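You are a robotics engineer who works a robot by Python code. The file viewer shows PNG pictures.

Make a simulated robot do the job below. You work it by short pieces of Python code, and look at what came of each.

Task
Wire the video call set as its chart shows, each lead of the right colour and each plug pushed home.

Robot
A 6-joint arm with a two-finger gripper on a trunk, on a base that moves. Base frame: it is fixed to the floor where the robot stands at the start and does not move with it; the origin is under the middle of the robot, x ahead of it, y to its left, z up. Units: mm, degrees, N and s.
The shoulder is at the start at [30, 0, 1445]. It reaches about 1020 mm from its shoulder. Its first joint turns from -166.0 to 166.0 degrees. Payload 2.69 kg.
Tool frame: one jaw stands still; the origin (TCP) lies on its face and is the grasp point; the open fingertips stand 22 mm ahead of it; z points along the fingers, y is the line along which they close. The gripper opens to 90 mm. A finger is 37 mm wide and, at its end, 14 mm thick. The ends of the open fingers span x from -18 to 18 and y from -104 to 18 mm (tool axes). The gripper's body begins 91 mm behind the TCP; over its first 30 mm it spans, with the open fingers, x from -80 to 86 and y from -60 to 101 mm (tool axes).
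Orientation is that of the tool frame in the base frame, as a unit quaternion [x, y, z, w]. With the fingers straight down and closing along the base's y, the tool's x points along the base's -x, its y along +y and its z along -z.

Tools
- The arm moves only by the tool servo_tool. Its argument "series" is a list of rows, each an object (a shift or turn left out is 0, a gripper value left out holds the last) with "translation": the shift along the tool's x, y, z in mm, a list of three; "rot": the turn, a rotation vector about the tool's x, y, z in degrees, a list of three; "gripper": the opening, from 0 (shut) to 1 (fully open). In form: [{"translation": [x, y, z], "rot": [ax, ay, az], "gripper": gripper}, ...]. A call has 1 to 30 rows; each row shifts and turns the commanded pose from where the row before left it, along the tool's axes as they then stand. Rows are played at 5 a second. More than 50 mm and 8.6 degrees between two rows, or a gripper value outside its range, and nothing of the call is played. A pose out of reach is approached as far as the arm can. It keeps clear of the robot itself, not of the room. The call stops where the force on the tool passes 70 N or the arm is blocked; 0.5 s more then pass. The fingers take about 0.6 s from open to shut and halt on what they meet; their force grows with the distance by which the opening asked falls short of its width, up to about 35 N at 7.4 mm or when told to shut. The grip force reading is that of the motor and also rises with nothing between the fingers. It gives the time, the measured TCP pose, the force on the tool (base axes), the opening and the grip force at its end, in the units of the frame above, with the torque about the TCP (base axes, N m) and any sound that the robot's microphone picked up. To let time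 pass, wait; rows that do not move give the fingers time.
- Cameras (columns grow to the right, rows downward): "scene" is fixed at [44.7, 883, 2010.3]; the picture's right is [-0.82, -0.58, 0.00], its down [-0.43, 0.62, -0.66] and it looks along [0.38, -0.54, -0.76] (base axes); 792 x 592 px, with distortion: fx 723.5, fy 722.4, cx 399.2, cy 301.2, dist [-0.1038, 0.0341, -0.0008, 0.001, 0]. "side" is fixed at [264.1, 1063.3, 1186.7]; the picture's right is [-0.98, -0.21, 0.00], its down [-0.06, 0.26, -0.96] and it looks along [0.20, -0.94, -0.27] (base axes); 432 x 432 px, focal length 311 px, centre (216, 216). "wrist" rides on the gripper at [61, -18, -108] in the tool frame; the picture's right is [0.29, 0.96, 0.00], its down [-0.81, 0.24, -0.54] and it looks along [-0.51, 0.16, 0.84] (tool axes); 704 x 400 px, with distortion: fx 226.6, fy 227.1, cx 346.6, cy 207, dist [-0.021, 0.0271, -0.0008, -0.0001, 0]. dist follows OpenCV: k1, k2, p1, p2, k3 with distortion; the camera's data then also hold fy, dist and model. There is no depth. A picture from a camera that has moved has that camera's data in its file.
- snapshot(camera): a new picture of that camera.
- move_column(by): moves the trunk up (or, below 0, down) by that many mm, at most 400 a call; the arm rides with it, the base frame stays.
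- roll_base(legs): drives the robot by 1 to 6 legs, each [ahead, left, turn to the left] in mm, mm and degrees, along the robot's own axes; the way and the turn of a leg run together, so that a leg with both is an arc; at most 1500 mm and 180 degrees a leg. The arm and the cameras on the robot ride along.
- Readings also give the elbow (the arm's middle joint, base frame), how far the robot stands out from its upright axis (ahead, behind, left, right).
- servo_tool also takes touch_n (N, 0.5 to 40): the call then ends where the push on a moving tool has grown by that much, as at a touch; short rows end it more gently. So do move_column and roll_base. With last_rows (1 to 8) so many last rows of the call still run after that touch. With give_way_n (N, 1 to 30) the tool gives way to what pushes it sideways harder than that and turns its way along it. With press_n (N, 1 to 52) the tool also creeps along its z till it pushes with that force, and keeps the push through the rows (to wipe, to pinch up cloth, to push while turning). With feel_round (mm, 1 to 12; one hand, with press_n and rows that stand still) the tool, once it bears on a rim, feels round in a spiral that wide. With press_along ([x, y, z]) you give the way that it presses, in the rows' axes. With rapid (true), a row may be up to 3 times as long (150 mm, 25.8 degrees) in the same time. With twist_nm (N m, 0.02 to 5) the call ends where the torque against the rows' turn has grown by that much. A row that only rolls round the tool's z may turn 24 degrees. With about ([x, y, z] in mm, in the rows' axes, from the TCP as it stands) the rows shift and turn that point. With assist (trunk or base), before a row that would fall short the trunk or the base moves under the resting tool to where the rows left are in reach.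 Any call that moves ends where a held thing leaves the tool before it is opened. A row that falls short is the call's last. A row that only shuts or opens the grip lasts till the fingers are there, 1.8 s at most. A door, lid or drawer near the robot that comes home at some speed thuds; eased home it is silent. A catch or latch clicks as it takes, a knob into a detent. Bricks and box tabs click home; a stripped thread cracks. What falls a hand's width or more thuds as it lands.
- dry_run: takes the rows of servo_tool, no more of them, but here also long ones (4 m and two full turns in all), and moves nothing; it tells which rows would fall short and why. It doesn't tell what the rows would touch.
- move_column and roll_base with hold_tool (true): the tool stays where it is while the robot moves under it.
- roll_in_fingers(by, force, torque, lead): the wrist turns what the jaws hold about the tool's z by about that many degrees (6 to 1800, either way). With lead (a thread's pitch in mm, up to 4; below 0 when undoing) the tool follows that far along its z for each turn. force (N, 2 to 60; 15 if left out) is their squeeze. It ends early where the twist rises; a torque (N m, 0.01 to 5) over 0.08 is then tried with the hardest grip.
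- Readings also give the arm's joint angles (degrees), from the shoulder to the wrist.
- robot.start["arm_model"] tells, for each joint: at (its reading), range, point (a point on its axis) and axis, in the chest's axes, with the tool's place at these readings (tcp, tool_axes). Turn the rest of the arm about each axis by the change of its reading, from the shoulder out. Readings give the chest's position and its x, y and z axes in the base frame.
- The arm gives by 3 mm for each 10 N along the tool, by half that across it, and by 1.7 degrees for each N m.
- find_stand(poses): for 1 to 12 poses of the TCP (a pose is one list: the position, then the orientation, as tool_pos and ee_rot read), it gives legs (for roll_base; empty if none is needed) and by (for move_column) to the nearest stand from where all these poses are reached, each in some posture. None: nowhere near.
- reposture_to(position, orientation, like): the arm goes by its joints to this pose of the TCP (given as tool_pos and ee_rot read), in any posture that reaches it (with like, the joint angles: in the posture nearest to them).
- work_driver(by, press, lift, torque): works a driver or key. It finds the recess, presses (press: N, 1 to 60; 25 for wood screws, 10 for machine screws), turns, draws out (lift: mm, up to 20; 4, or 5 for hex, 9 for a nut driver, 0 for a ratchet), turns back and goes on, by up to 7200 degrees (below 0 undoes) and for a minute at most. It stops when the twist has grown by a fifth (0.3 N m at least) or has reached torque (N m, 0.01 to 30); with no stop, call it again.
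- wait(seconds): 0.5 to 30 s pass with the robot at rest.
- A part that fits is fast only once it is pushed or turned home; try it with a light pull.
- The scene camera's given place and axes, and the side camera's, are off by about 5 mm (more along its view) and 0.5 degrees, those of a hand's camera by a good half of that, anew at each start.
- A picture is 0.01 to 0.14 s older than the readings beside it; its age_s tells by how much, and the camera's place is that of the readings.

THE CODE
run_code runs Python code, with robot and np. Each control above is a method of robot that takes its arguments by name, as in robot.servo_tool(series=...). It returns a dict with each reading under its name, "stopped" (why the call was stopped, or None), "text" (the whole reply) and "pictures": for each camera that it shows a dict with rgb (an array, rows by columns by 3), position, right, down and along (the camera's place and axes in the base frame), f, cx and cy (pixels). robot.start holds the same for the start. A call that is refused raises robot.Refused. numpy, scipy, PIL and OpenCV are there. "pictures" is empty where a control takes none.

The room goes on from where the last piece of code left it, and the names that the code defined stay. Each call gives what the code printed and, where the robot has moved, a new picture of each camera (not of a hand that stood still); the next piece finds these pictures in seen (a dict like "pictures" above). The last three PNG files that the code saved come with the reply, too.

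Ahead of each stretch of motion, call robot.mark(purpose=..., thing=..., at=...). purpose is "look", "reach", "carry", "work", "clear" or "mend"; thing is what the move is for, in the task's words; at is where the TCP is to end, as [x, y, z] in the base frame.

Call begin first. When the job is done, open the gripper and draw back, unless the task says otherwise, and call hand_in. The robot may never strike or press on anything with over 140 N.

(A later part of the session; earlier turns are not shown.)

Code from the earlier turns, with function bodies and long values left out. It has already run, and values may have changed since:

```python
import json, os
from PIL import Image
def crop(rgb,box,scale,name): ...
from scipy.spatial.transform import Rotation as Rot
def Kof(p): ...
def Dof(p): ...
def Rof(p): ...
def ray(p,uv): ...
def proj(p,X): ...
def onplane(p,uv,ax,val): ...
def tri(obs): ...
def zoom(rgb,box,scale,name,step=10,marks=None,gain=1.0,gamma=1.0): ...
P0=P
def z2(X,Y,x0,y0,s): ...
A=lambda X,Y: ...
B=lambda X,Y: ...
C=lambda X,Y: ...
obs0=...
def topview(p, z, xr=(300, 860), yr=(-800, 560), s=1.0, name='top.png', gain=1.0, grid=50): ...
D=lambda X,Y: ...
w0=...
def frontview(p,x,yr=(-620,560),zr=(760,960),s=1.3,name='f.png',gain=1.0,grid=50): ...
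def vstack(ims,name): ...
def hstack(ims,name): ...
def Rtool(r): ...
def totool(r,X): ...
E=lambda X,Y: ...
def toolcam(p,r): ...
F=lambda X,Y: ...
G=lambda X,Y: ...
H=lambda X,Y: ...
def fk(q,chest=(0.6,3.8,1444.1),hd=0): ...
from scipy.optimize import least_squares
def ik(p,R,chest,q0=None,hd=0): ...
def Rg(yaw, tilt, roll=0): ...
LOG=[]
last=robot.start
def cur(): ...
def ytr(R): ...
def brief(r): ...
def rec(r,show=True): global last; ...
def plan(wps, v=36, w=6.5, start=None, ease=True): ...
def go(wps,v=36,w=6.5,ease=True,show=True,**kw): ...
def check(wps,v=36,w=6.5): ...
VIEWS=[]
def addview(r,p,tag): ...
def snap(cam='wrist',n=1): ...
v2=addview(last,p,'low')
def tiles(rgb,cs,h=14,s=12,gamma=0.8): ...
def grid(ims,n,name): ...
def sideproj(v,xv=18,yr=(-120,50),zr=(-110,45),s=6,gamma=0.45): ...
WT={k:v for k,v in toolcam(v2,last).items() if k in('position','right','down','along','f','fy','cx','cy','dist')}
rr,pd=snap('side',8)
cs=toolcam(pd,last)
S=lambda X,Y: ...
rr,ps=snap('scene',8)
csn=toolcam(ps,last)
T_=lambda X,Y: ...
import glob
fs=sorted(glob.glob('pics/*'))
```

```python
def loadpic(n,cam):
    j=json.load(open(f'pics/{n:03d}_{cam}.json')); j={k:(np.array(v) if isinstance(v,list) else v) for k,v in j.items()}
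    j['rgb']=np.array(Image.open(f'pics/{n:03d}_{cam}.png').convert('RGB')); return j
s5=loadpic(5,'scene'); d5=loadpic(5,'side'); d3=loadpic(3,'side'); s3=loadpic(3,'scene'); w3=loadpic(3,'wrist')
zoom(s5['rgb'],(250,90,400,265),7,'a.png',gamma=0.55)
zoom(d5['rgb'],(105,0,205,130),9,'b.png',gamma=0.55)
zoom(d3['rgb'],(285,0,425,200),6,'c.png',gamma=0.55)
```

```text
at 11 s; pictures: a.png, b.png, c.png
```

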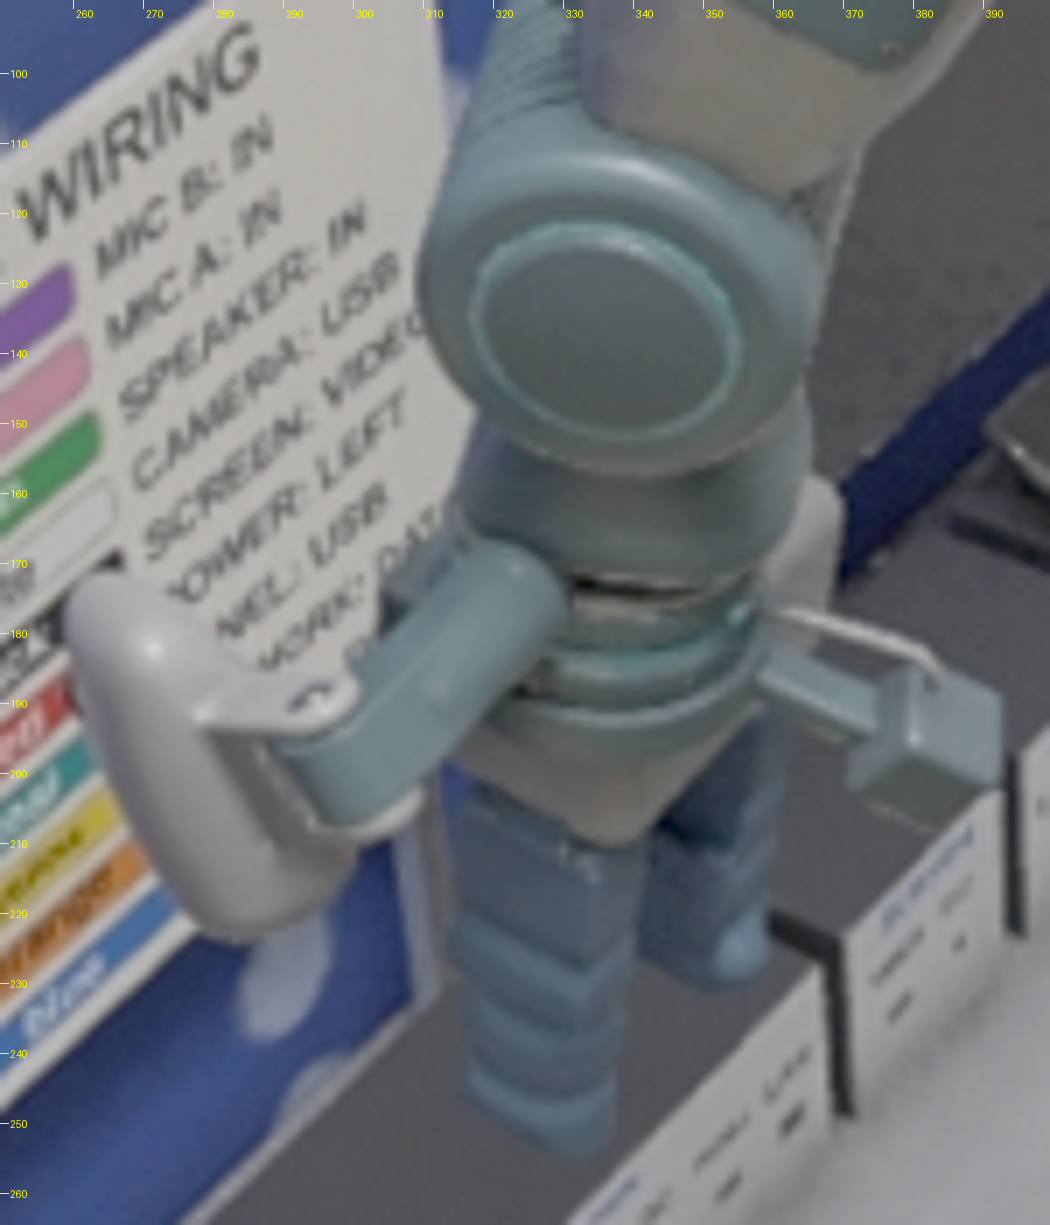

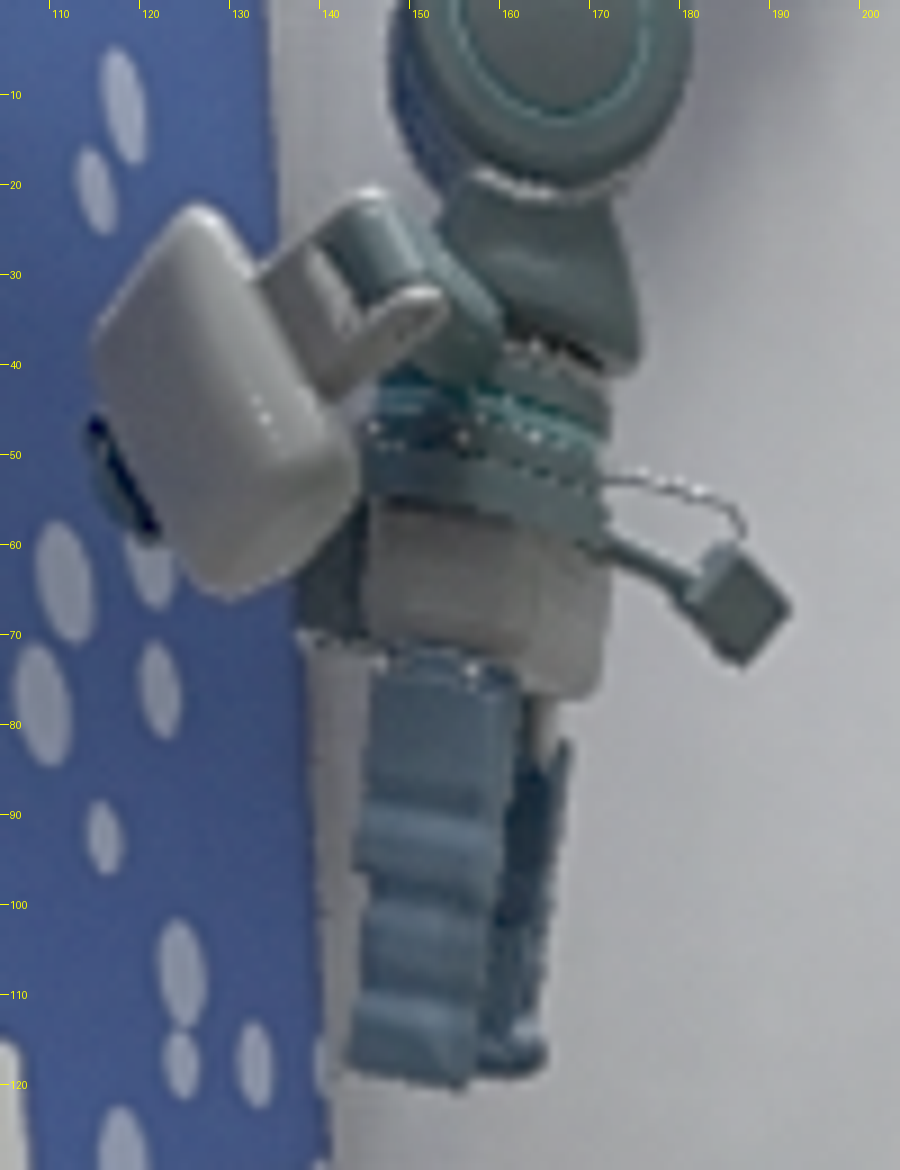

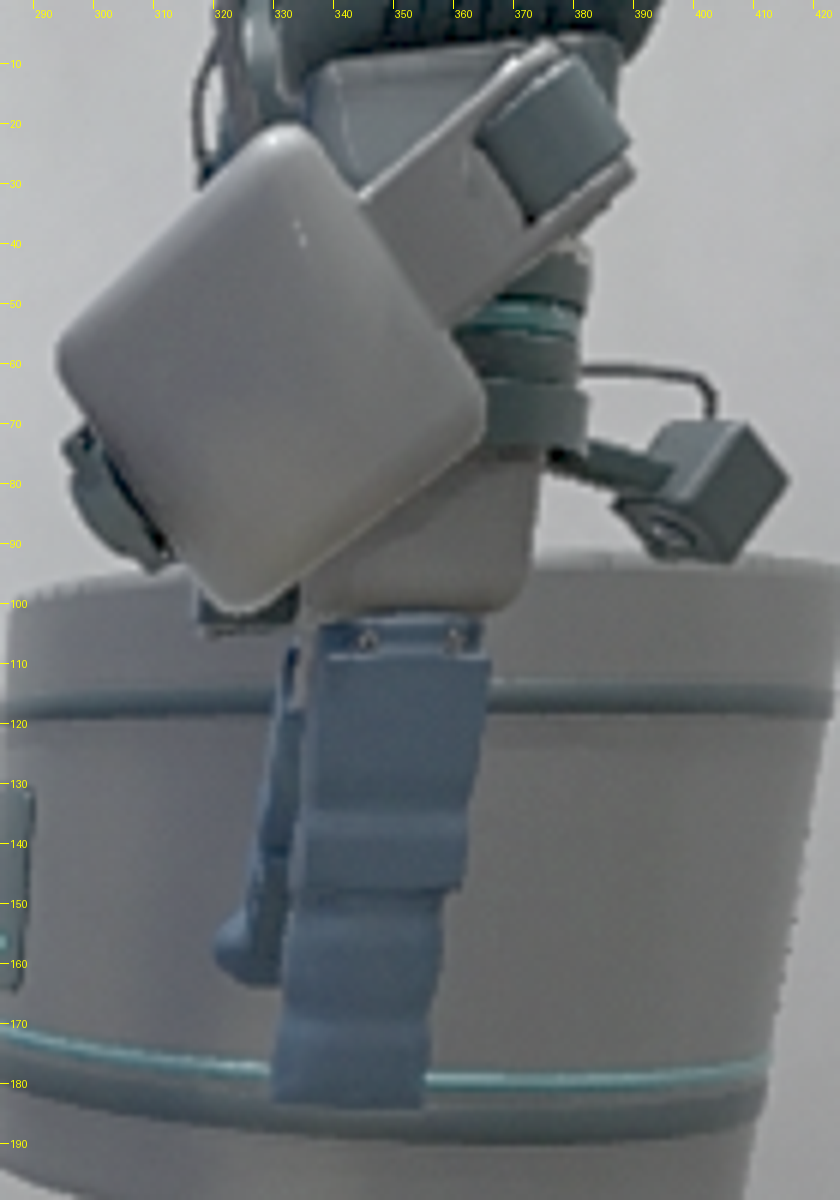

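```python
c3=toolcam(d3,LOG[0]); c5=toolcam(d5,LOG[1]); cs5=toolcam(s5,LOG[1])
a3=lambda X,Y:np.array(z2(X,Y,285,0,6)); a5=lambda X,Y:np.array(z2(X,Y,105,0,9)); b5=lambda X,Y:np.array(z2(X,Y,250,90,7))
print('fixed tips d3',onplane(c3,a3(272,1102),1,6),onplane(c3,a3(422,1107),1,6))
print('fixed tips d5',onplane(c5,a5(347,1070),1,10),onplane(c5,a5(466,1090),1,10))
print('mov d3',onplane(c3,a3(213,945),1,-97),onplane(c3,a3(265,985),1,-97))
print('mov d5',onplane(c5,a5(547,1053),1,-52),onplane(c5,a5(510,1077),1,-52),onplane(c5,a5(510,1030),1,-52))
print('motor',tri([(c3,a3(197,632)),(c5,a5(298,637))]))
for yy in (0,-10,-20,-40): print(yy,onplane(c3,a3(197,632),1,yy),onplane(c5,a5(298,637),1,yy), onplane(csn,np.array(T_(438,302)),1,yy),onplane(csn,np.array(T_(447,205)),1,yy))
print('grey corner',tri([(c3,a3(58,355)),(c5,a5(95,335)),(cs5,b5(75,610))]))
print('grey top',tri([(c3,a3(282,125)),(c5,a5(198,205)),(cs5,b5(155,645))]))
print('grey bot',tri([(c3,a3(238,613)),(c5,a5(230,597))]))
print('lens',tri([(c3,a3(85,520)),(c5,a5(100,495))]))
print('cam',onplane(c3,a3(790,480),1,-18),onplane(c3,a3(735,562),1,-10),onplane(c3,a3(655,560),1,-18))
```

```text
fixed tips d3 [-18.38   6.    22.54] [16.08  6.   22.63]
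fixed tips d5 [-19.09  10.    20.44] [15.7  10.   19.83]
mov d3 [-24.2  -97.    -6.61] [ -8.65 -97.     4.73]
mov d5 [ 19.23 -52.     6.65] [  8.82 -52.    15.46] [  7.09 -52.     2.07]
motor (array([-45.18,  10.37, -87.66]), [array([ 0.2, -0.9]), array([-0.1,  0.5])])
0 [-44.38   0.   -87.15] [-49.24   0.   -90.  ] [-51.51   0.   -63.84] [-52.1    0.   -95.32]
-10 [-43.49 -10.   -87.81] [-53.22 -10.   -91.09] [-56.94 -10.   -46.56] [-57.53 -10.   -78.54]
-20 [-42.6  -20.   -88.48] [-57.2  -20.   -92.18] [-62.36 -20.   -29.29] [-62.97 -20.   -61.75]
-40 [-40.83 -40.   -89.8 ] [-65.16 -40.   -94.36] [-73.21 -40.     5.25] [-73.83 -40.   -28.19]
grey corner (array([ -79.29,   74.63, -137.32]), [array([ 1.8, -3.5]), array([-0.8,  2. ]), array([ 0. , -0.7])])
grey top (array([ -44.72,   96.32, -166.25]), [array([ 0.9, -1.7]), array([-0.,  1.]), array([-0.4, -0.5])])
grey bot (array([-42.28,  64.52, -87.92]), [array([ 0.2, -1.3]), array([-0.1,  0.7])])
lens (array([ -73.93,   73.76, -105.03]), [array([ 0.1, -1.2]), array([-0. ,  0.7])])
cam [  83.2  -18.  -118.6] [  71.87  -10.   -100.74] [  57.53  -18.   -102.32]
at 11 s; pictures: none, as the robot has not moved
```

```python
v0=VIEWS[0]; v1=VIEWS[1]; addview(LOG[0],w3,'rolled'); v3=VIEWS[3]
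zoom(v1['rgb'],(0,20,240,170),5.5,'a.png',gamma=0.8)
zoom(v1['rgb'],(200,0,460,220),5,'b.png',gamma=0.8)
zoom(v2['rgb'],(0,170,360,380),3.8,'c.png',gamma=0.8,step=20)
for v in VIEWS:
    c=toolcam(v,{'tool_pos':v['tool_pos'],'ee_rot':v['ee_rot']}); print(v['tag'],c['position'],np.degrees(Rot.from_matrix(Rof(c)).as_rotvec()))
```

```text
start [  61.4   -19.51 -106.96] [-27.75 -20.61  71.25]
over [  61.43  -18.58 -106.14] [-27.98 -20.62  71.09]
low [  60.45  -18.65 -106.48] [-27.88 -20.75  71.08]
rolled [  63.45  -19.5  -106.1 ] [-27.86 -20.69  71.21]
at 11 s; pictures: a.png, b.png, c.png
```

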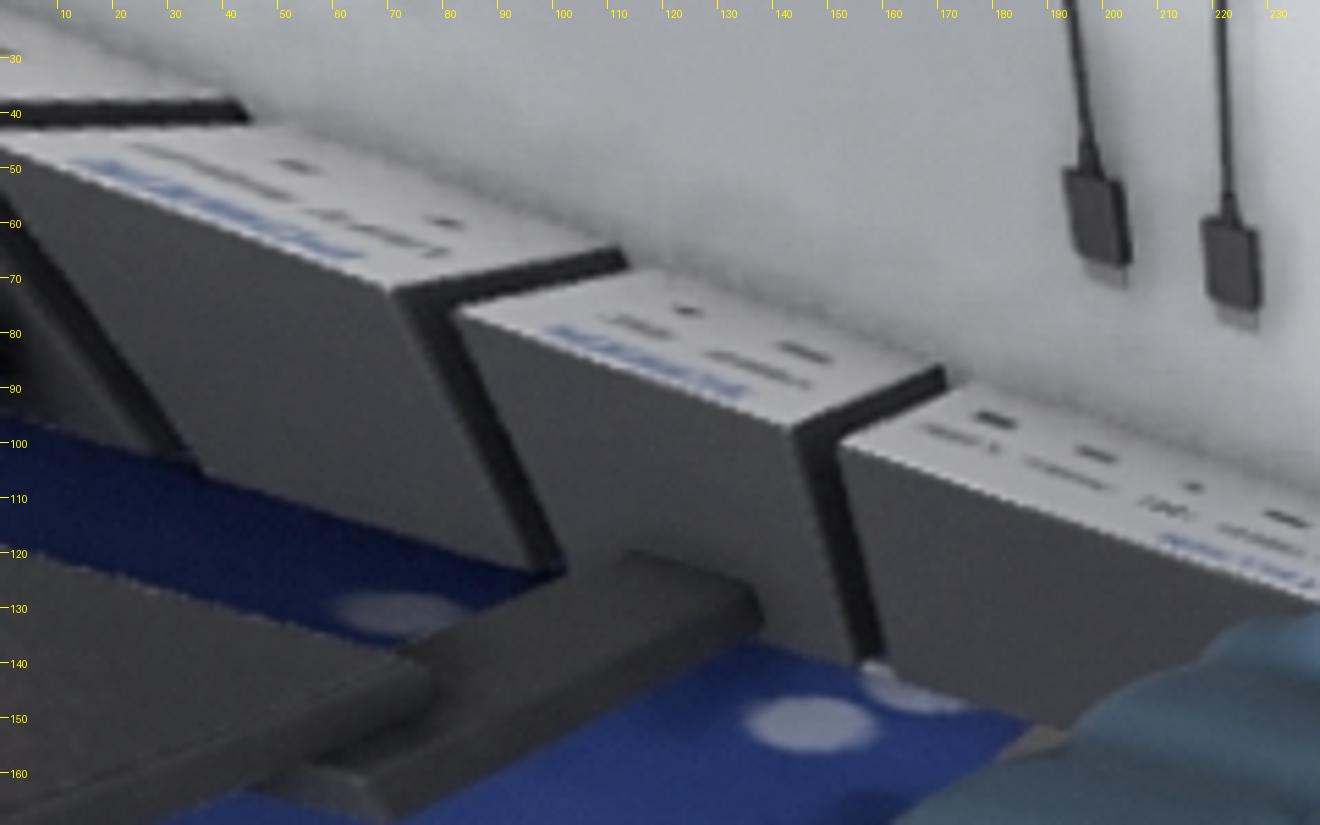

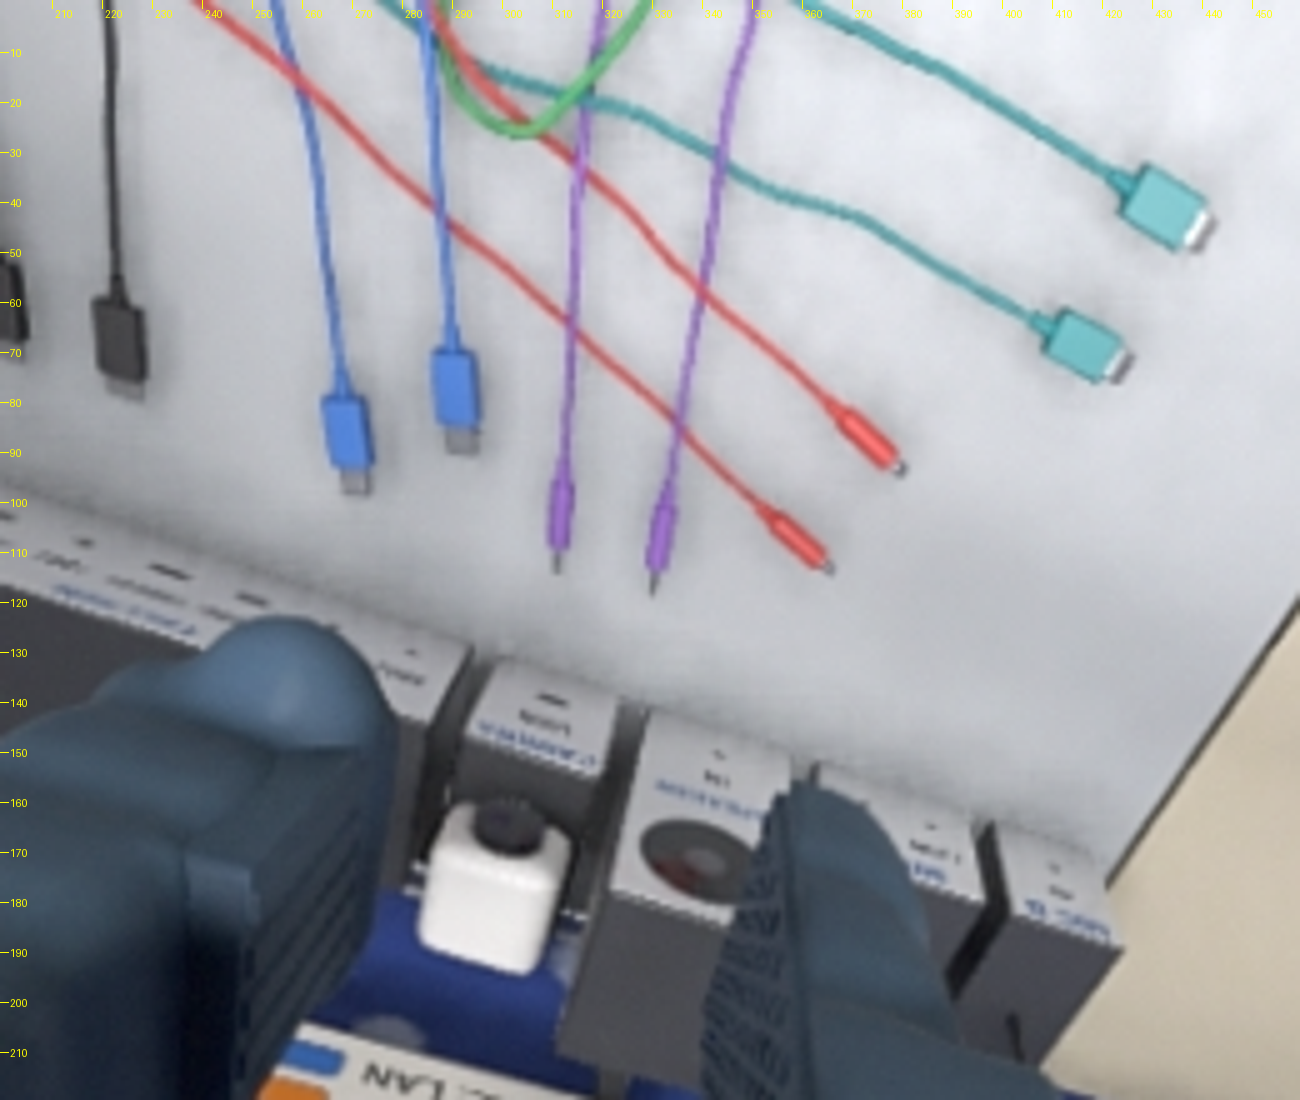

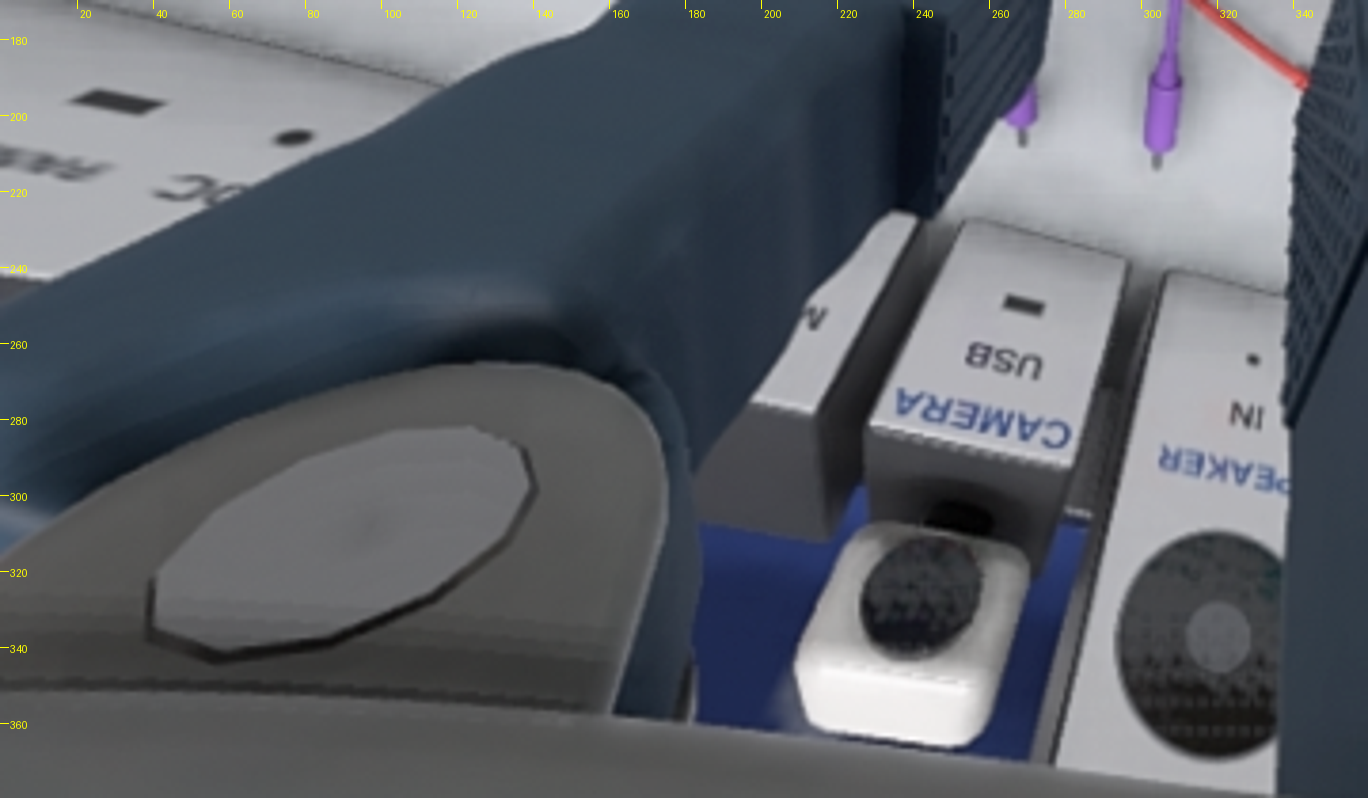

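```python
def blob(rgb,uv,r=3,it=3,thr=0.35):
    g=rgb.astype(float).mean(2); u,v=uv
    rx,ry=(r,r) if np.isscalar(r) else r
    for _ in range(it):
        ui,vi=int(round(u)),int(round(v)); w=g[max(vi-ry,0):vi+ry+1,max(ui-rx,0):ui+rx+1]
        Y,X=np.mgrid[max(vi-ry,0):vi+ry+1,max(ui-rx,0):ui+rx+1]; Y=Y[:w.shape[0],:w.shape[1]];X=X[:w.shape[0],:w.shape[1]]
        bg=np.percentile(w,75); d=bg-w; d=np.clip(d-thr*d.max(),0,None)
        u=(X*d).sum()/d.sum(); v=(Y*d).sum()/d.sum()
    return np.array([u,v])
SN=['micB','link','micA','spk','cam','hMIC','hSND','hCAM','hVID','hDC','hPAN','hLAN','sVID','sDC','pL','pR','pUSB','pLAN','DATA','VOICE']
sc=P0['scene']; sd=P0['side']; OBS=[]
def addobs(v,d,f,r=2,sig=0.25):
    for k,xy in d.items():
        uv=np.array(f(*xy)); rr_=r if len(xy)==2 else r
        b=blob(v['rgb'],uv,rr_) if r else uv
        if np.linalg.norm(b-uv)>0.9: print('moved',v.get('tag'),k,uv,b); b=uv
        OBS.append((v,k,b,sig))
sc['tag']='scene'; sd['tag']='side'
addobs(sc,dict(zip(SN,[(241,1135),(326,1044),(369,1000),(456,907),(545,812),(614,739),(649,701),(685,663),(718,628),(752,594),(784,557),(816,524),(870,467),(900,436),(953,381),(982,351),(1030,299),(1057,271),(1107,219),(1132,194)])),lambda X,Y:z2(X,Y,130,100,3.5),3)
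addobs(v0,dict(zip(SN,[(1040,947),(912,929),(845,920),(698,897),(534,876),(396,857),(320,847)])),D,3)
addobs(v1,{'pR':(297,166),'pL':(445,222),'sDC':(687,311),'sVID':(805,353),'hLAN':(995,420),'hPAN':(1096,455),'hDC':(1194,487),'hVID':(1288,518)},lambda X,Y:z2(X,Y,0,20,5.5),(5,2))
addobs(v1,{'hCAM':(252,599),'hMIC':(411,652),'cam':(553,699),'spk':(719,755),'link':(931,827),'micB':(1054,868)},lambda X,Y:z2(X,Y,200,0,5),(4,2))
addobs(v2,{'hPAN':(117,102)},lambda X,Y:z2(X,Y,0,170,3.8),(14,5))
addobs(v2,{'hDC':(294,137),'cam':(1023,305),'spk':(1252,359)},lambda X,Y:z2(X,Y,0,170,3.8),(7,4))
addobs(sd,{'cam':(108,504),'hMIC':(179,451),'hSND':(214,426),'hCAM':(249,401),'hVID':(280,378),'hPAN':(336,338),'hLAN':(362,318),'sVID':(406,284)},C,2,0.4)
# free points: plug top-face middles / body middles
b1=lambda X,Y:z2(X,Y,200,0,5); b2=lambda X,Y:z2(X,Y,340,0,5); a2=lambda X,Y:z2(X,Y,60,0,4.5)
for k in ['purple1','purple2','red1','red2','green1','green2','orange1','orange2','pink1','pink2','teal1','teal2','white1','white2','black1','black2']:
    OBS.append((sc,k,np.array(obs0[k][0]),0.6)); OBS.append((sd,k,np.array(obs0[k][1]),0.6))
    if k in w0: OBS.append((v0,k,np.array(w0[k]),0.6))
addobs(v1,{'purple1':(560,515),'purple2':(660,537),'red1':(797,540),'red2':(869,441),'teal1':(1087,346),'teal2':(1166,208),'black2':(120,341)},b1,0,0.5)
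addobs(v2,{'purple2':(1106,898)},a2,0,0.5); addobs(v2,{'teal1':(683,713),'teal2':(919,458),'red2':(238,862)},b2,0,0.6)
def corr(v,x):
    # corrected camera; x = wrist(6), scene(6), side(6): shift and turn in the camera's own axes
    o={'scene':6,'side':12}.get(v.get('tag'),0); R=Rof(v); q=dict(v)
    q['position']=v['position']+R@x[o:o+3]; R2=R@Rot.from_rotvec(np.radians(x[o+3:o+6])).as_matrix()
    q['right'],q['down'],q['along']=R2.T; return q
def shiftcam(q,d):
    q=dict(q); q['position']=q['position']+d[:3]; R2=Rot.from_rotvec(np.radians(d[3:])).as_matrix()@Rof(q); q['right'],q['down'],q['along']=R2.T; return q
def T2B(u,v,z,a,x0): 
    c,s_=np.cos(np.radians(a)),np.sin(np.radians(a)); return np.array([x0+c*u-s_*v,s_*u+c*v,z])
def BA(OBS,extra=None,verbose=True,psig=(0.4,0.08),init=None):
    free=sorted({k for _,k,_,_ in OBS if k not in SN}); views=[]
    for v,_,_,_ in OBS:
        if v.get('tag') not in('scene','side') and not any(v is w for w in views): views.append(v)
    x0=np.r_[np.zeros(18),2.4,803,810,[513,440,402,320,233,162,126,89,53,16,-21,-57,-122,-158,-222,-258,-325,-360,-430,-466]]
    x0=np.r_[x0,np.concatenate([tri([(v,uv) for v,kk,uv,_ in OBS if kk==k])[0] for k in free]),np.zeros(6*len(views))]
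    nf=41+3*len(free); groups={}
    for o in OBS: groups.setdefault(id(o[0]),[]).append(o)
    def pts(x):
        d={k:T2B(0,x[21+i],x[20],x[18],x[19]) for i,k in enumerate(SN)}
        d.update({k:x[41+3*i:44+3*i] for i,k in enumerate(free)}); return d
    def cam(v,x):
        q=corr(v,x)
        for i,w in enumerate(views):
            if w is v: q=shiftcam(q,x[nf+6*i:nf+6*i+6])
        return q
    def res(x):
        d=pts(x); out=[]
        for g in groups.values():
            q=cam(g[0][0],x); out.append(((proj(q,np.array([d[o[1]] for o in g]))-np.array([o[2] for o in g]))/np.array([o[3] for o in g])[:,None]).ravel())
        out.append(x[:18]/np.r_[[2]*3,[.25]*3,[4,4,7],[.4]*3,[4,4,7],[.4]*3])
        out.append(x[nf:]/np.tile([psig[0]]*3+[psig[1]]*3,len(views)))
        if extra: out.append(extra(x,d))
        return np.concatenate(out)
    s=least_squares(res,x0,loss='soft_l1',x_scale='jac'); x=s.x; d=pts(x); cov=np.linalg.pinv(s.jac.T@s.jac); sg=np.sqrt(np.diag(cov))
    if verbose:
        print('wrist',x[:6],sg[:6]);print('scene',x[6:12]);print('side',x[12:18]);print('yaw,x0,z',x[18:21],sg[18:21]);print('v',x[21:41],np.diff(x[21:41]),sg[21:41])
        for g in groups.values():
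            q=cam(g[0][0],x); e=proj(q,np.array([d[o[1]] for o in g]))-np.array([o[2] for o in g]); print(g[0][0].get('tag'),len(g),'rms',np.sqrt((e**2).mean()).round(2),[(o[1],ee.round(1)) for o,ee in zip(g,e) if np.abs(ee).max()>0.7])
        for i,w in enumerate(views): print(w['tag'],x[nf+6*i:nf+6*i+6])
    return x,d
XC,PT=BA(OBS)
for k,v in PT.items(): print(k,v)
```

```text
moved scene pL [401.79 208.36] [403.36 209.79]
moved over micB [410.3 173.1] [411.24 172.77]
wrist [ 0.59  1.42  0.61  0.12 -0.03 -0.09] [1.98 2.4  1.97 0.12 0.11 0.12]
scene [ 4.36 -1.15 -1.16  0.05 -0.16  0.2 ]
side [ 2.28  0.93  4.07 -0.05  0.15 -0.21]
yaw,x0,z [  2.55 803.3  814.89] [0.15 2.68 2.59]
v [ 512.87  441.91  405.09  326.14  241.18  172.24  135.36   98.5    61.42   24.85  -12.39  -49.2  -114.69 -151.71 -219.58 -256.7  -325.04 -361.73 -435.26
 -471.88] [-70.96 -36.82 -78.95 -84.96 -68.94 -36.88 -36.86 -37.07 -36.57 -37.24 -36.81 -65.49 -37.03 -67.86 -37.12 -68.34 -36.69 -73.53 -36.62] [2.31 2.29 2.3  2.27 2.28 2.36 2.43 2.44 2.47 2.5  2.58 2.61 2.72 2.79 2.94 3.04 3.29 3.39 3.63 3.73]
scene 36 rms 0.19 [('red2', array([-0.4,  0.9]))]
start 15 rms 0.18 []
over 21 rms 0.23 [('teal1', array([-1. , -0.1])), ('teal2', array([-0.9, -0. ]))]
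low 8 rms 0.33 [('red2', array([-1.2,  0.1]))]
side 24 rms 0.2 []
start [ 0.06  0.05 -0.03  0.01  0.    0.08]
over [ 0.04  0.01  0.09 -0.05 -0.05 -0.  ]
low [-0.06 -0.03 -0.05  0.03  0.06 -0.07]
micB [780.53 512.37 814.89]
link [783.68 441.47 814.89]
micA [785.31 404.69 814.89]
spk [788.82 325.82 814.89]
cam [792.59 240.94 814.89]
hMIC [795.65 172.07 814.89]
hSND [797.29 135.22 814.89]
hCAM [798.93  98.4  814.89]
hVID [800.57  61.36 814.89]
hDC [802.2   24.82 814.89]
hPAN [803.85 -12.38 814.89]
hLAN [805.49 -49.15 814.89]
sVID [ 808.39 -114.57  814.89]
sDC [ 810.04 -151.56  814.89]
pL [ 813.05 -219.36  814.89]
pR [ 814.7  -256.45  814.89]
pUSB [ 817.73 -324.72  814.89]
pLAN [ 819.36 -361.37  814.89]
DATA [ 822.63 -434.83  814.89]
VOICE [ 824.25 -471.41  814.89]
black1 [726.56 -21.69 786.45]
black2 [722.97  26.39 786.2 ]
green1 [405.39 257.37 785.91]
green2 [382.36 225.27 786.11]
orange1 [ 498.12 -200.33  785.34]
orange2 [ 461.87 -237.17  785.05]
pink1 [ 627.77 -231.66  787.19]
pink2 [ 591.29 -192.22  786.36]
purple1 [719.73 219.24 785.48]
purple2 [710.97 265.38 786.03]
red1 [688.28 324.25 785.69]
red2 [636.64 336.96 787.64]
teal1 [572.98 401.25 786.71]
teal2 [523.48 403.86 786.93]
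white1 [432.95 -18.31 787.62]
white2 [385.38 -14.54 787.45]
at 11 s; pictures: none, as the robot has not moved
```

```python
cv0,cv1,cv2_,csc,csd=[corr(v,XC) for v in (v0,v1,v2,sc,sd)]
def B2T(X,x=None):
    x=XC if x is None else x; c,s_=np.cos(np.radians(x[18])),np.sin(np.radians(x[18])); X=np.array(X,float); dx=X[...,0]-x[19]
    return np.stack([c*dx+s_*X[...,1],-s_*dx+c*X[...,1],X[...,2]],-1)
def TB(u,v,z): return T2B(u,v,z,XC[18],XC[19])
ims=[topview(c,785.3,xr=(670,750),yr=(200,290),s=7,name=None,grid=10) for c in (cv1,cv2_)]
hstack(ims,'a.png')
cc=lambda X,Y:np.array(z2(X,Y,130,100,3.5)); c2=lambda X,Y:np.array(z2(X,Y,0,170,3.8))
for n,o in {'spkTR':[(csc,cc(457,718)),(cv1,np.array(b1(612,893)))],'camboxTR':[(cv2_,c2(868,424)),(cv1,np.array(b1(467,738)))],'camboxTL':[(cv2_,c2(1071,466)),(cv1,np.array(b1(600,777)))],
 'lens':[(cv2_,c2(921,598)),(cv1,np.array(b1(507,830))),(cv0,np.array(D(440,1080))),(csc,cc(503,704))],
 'cubeFR':[(cv2_,c2(797,672)),(cv1,np.array(b1(428,868)))],'cubeFL':[(cv2_,c2(993,688)),(cv1,np.array(b1(557,890)))],'cubeBL':[(cv2_,c2(968,745)),(cv1,np.array(b1(530,973)))],
 'micBbase':[(csc,cc(137,1030)),(cv0,np.array(D(1007,1105))),(cv1,np.array(b1(1013,1017)))],'micAbase':[(csc,cc(248,917)),(cv0,np.array(D(839,1088)))],
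 'micBTL':[(csc,cc(177,1120)),(cv1,np.array(b1(1122,948)))],
 'headB':[(csc,np.array([165.3,362.8])),(csd,np.array([24,218.]))],'headA':[(csc,np.array([199.5,329.5])),(csd,np.array([51.5,208.5]))],
 'spkTL':[(csc,np.array([235.5,329.5])),(csd,np.array([76.6,219.3]))],
 'scr_bl':[(csc,np.array(G(192,795))),(csd,np.array(H(236,565)))],'scr_br':[(csc,np.array(G(573,438))),(csd,np.array(H(427,495)))],'scr_tl':[(csc,np.array(G(166,420))),(csd,np.array(H(216,224)))],
 'net_tr':[(csc,np.array(G(690,622))),(csd,np.array(H(514,640)))],'chartBL':[(csc,np.array([189,303.])),(csd,np.array([35,220.5]))],'corner':[(csc,np.array([621,218.])),(csd,np.array([260.5,210.5]))],
 }.items():
    X,e=tri(o); print(n,B2T(X),e)
zoom(sd['rgb'],(0,195,110,320),10,'b.png',gamma=0.55)
zoom(sc['rgb'],(135,265,300,445),7,'c.png',gamma=0.55)
```

```text
spkTR [  2.63 290.2  948.68] [array([0.2, 0.2]), array([-0.1,  0.2])]
camboxTR [  2.25 211.34 867.86] [array([0.7, 0.2]), array([-0.3, -0.2])]
camboxTL [ -0.1  272.83 868.85] [array([0.3, 0.1]), array([-0.1, -0. ])]
lens [ 15.86 241.56 907.67] [array([-0.3, -0.2]), array([0.2, 0. ]), array([ 0.5, -0.1]), array([ 0.3, -0.6])]
cubeFR [ 34.89 214.74 925.11] [array([-0.8, -0.2]), array([0.4, 0.2])]
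cubeFL [ 26.86 268.58 924.04] [array([0.1, 0. ]), array([-0.1, -0. ])]
cubeBL [ 72.48 266.5  928.79] [array([0.6, 0.1]), array([-0.3, -0.1])]
micBbase [ 60.48 512.51 869.76] [array([0.4, 0.2]), array([0.3, 0.2]), array([-0.4,  0.1])]
micAbase [ 62.46 421.49 869.9 ] [array([ 0.1, -0.4]), array([ 0.2, -0.1])]
micBTL [  1.97 542.63 868.91] [array([0.5, 0.4]), array([-0.1,  0.4])]
headB [ 22.46 513.47 999.56] [array([0.7, 0.1]), array([-0.6, -0.1])]
headA [ 22.97 424.45 998.73] [array([0.8, 0.1]), array([-0.6, -0.1])]
spkTL [ -2.74 367.35 956.29] [array([0.2, 0. ]), array([-0.1, -0. ])]
scr_bl [  54.9  -122.8   982.13] [array([0.2, 0.1]), array([-0.1, -0. ])]
scr_br [  55.89 -461.43  981.85] [array([0.3, 0.1]), array([-0.1, -0. ])]
scr_tl [  55.44 -123.42 1176.97] [array([1.1, 0.4]), array([-0.6, -0.2])]
net_tr [   2.9  -497.5   867.93] [array([-0.2, -0.1]), array([0.1, 0. ])]
chartBL [128.2  359.64 943.96] [array([0.4, 0.1]), array([-0.3, -0.1])]
corner [-463.87 -527.84  774.17] [array([-0.1, -0.1]), array([0., 0.])]
at 11 s; pictures: a.png, b.png, c.png
```

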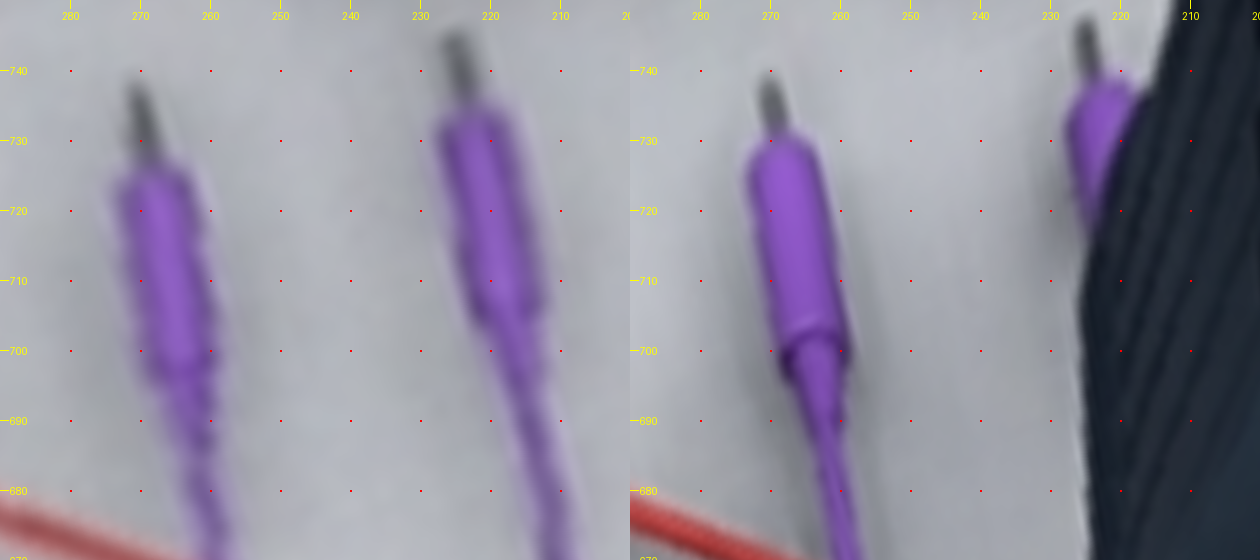

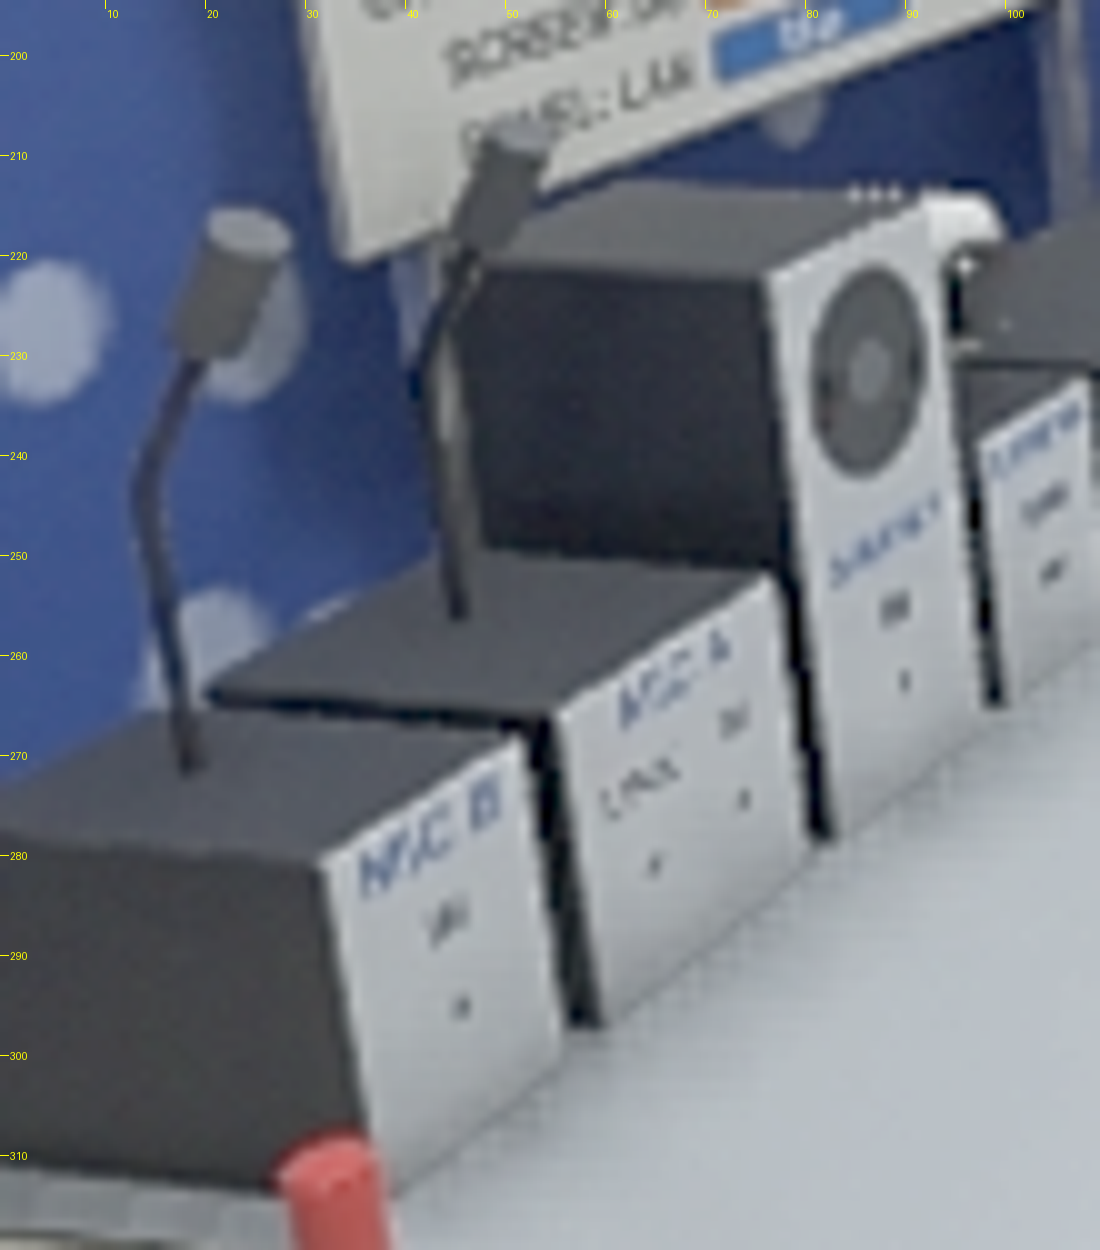

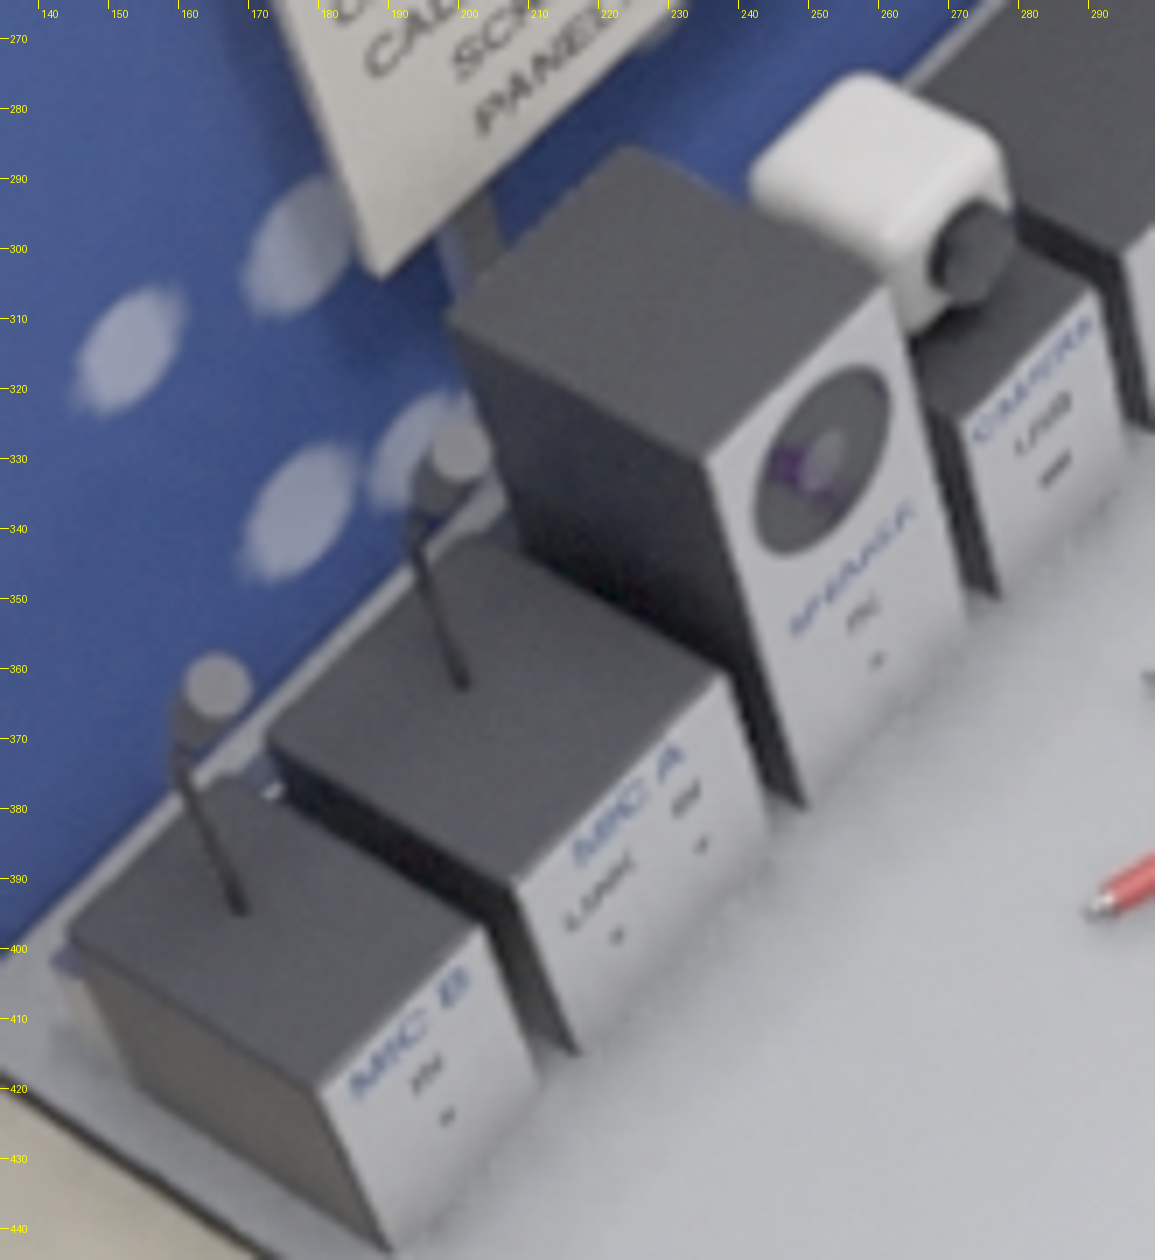

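```python
ZT=780.3
def hd(yaw): return np.array([np.cos(np.radians(yaw)),np.sin(np.radians(yaw)),0])
def pose_for(S,st,yaw,tilt,roll): return np.array(S,float)-Rg(yaw,tilt,roll)@np.array(st,float)
def look(tag,n=4):
    rr,p=snap('wrist',n); return addview(last,p,tag)
S=np.array([725.5,268,785.4]); pg=pose_for(S,(-24.5,-7.5,15.0),9.3,0,17); print(pg)
robot.mark(purpose='reach',thing='purple lead, first plug',at=pg.round().tolist())
r=go([(pg+[-20,0,55],(9,2,14),14),(pg+[0,0,22],(9.3,0,17))],v=30)
v4=look('pre_p2')
sideproj(v4,yr=(-90,50)).save('a.png')
zoom(v4['rgb'],(260,110,420,290),7,'b.png',gamma=0.6)
rr,pd=snap('side',6); zoom(pd['rgb'],(100,190,190,285),11,'c.png',gamma=0.6)
```

```text
[700.87 266.79 801.94]
t 12.8 pos [703.2, 267.2, 822.0] ytr [ 9.49 -0.09 16.97] F [-0.2, 0.4, -0.1] T [0.01, -0.03, -0.01] w 14.5 ff 0.1 stop None
   q [-7.5, 51.8, 0.0, 92.9, 27.6, 39.1, -24.2]
   > joints allow a turn about the tool's z of: [190.0, -150.0]
   rows 7 err [ 2.33  0.41 -1.94] [ 0.19 -0.09 -0.03]
at 13 s; pictures: scene, wrist, side, a.png, b.png, c.png
```

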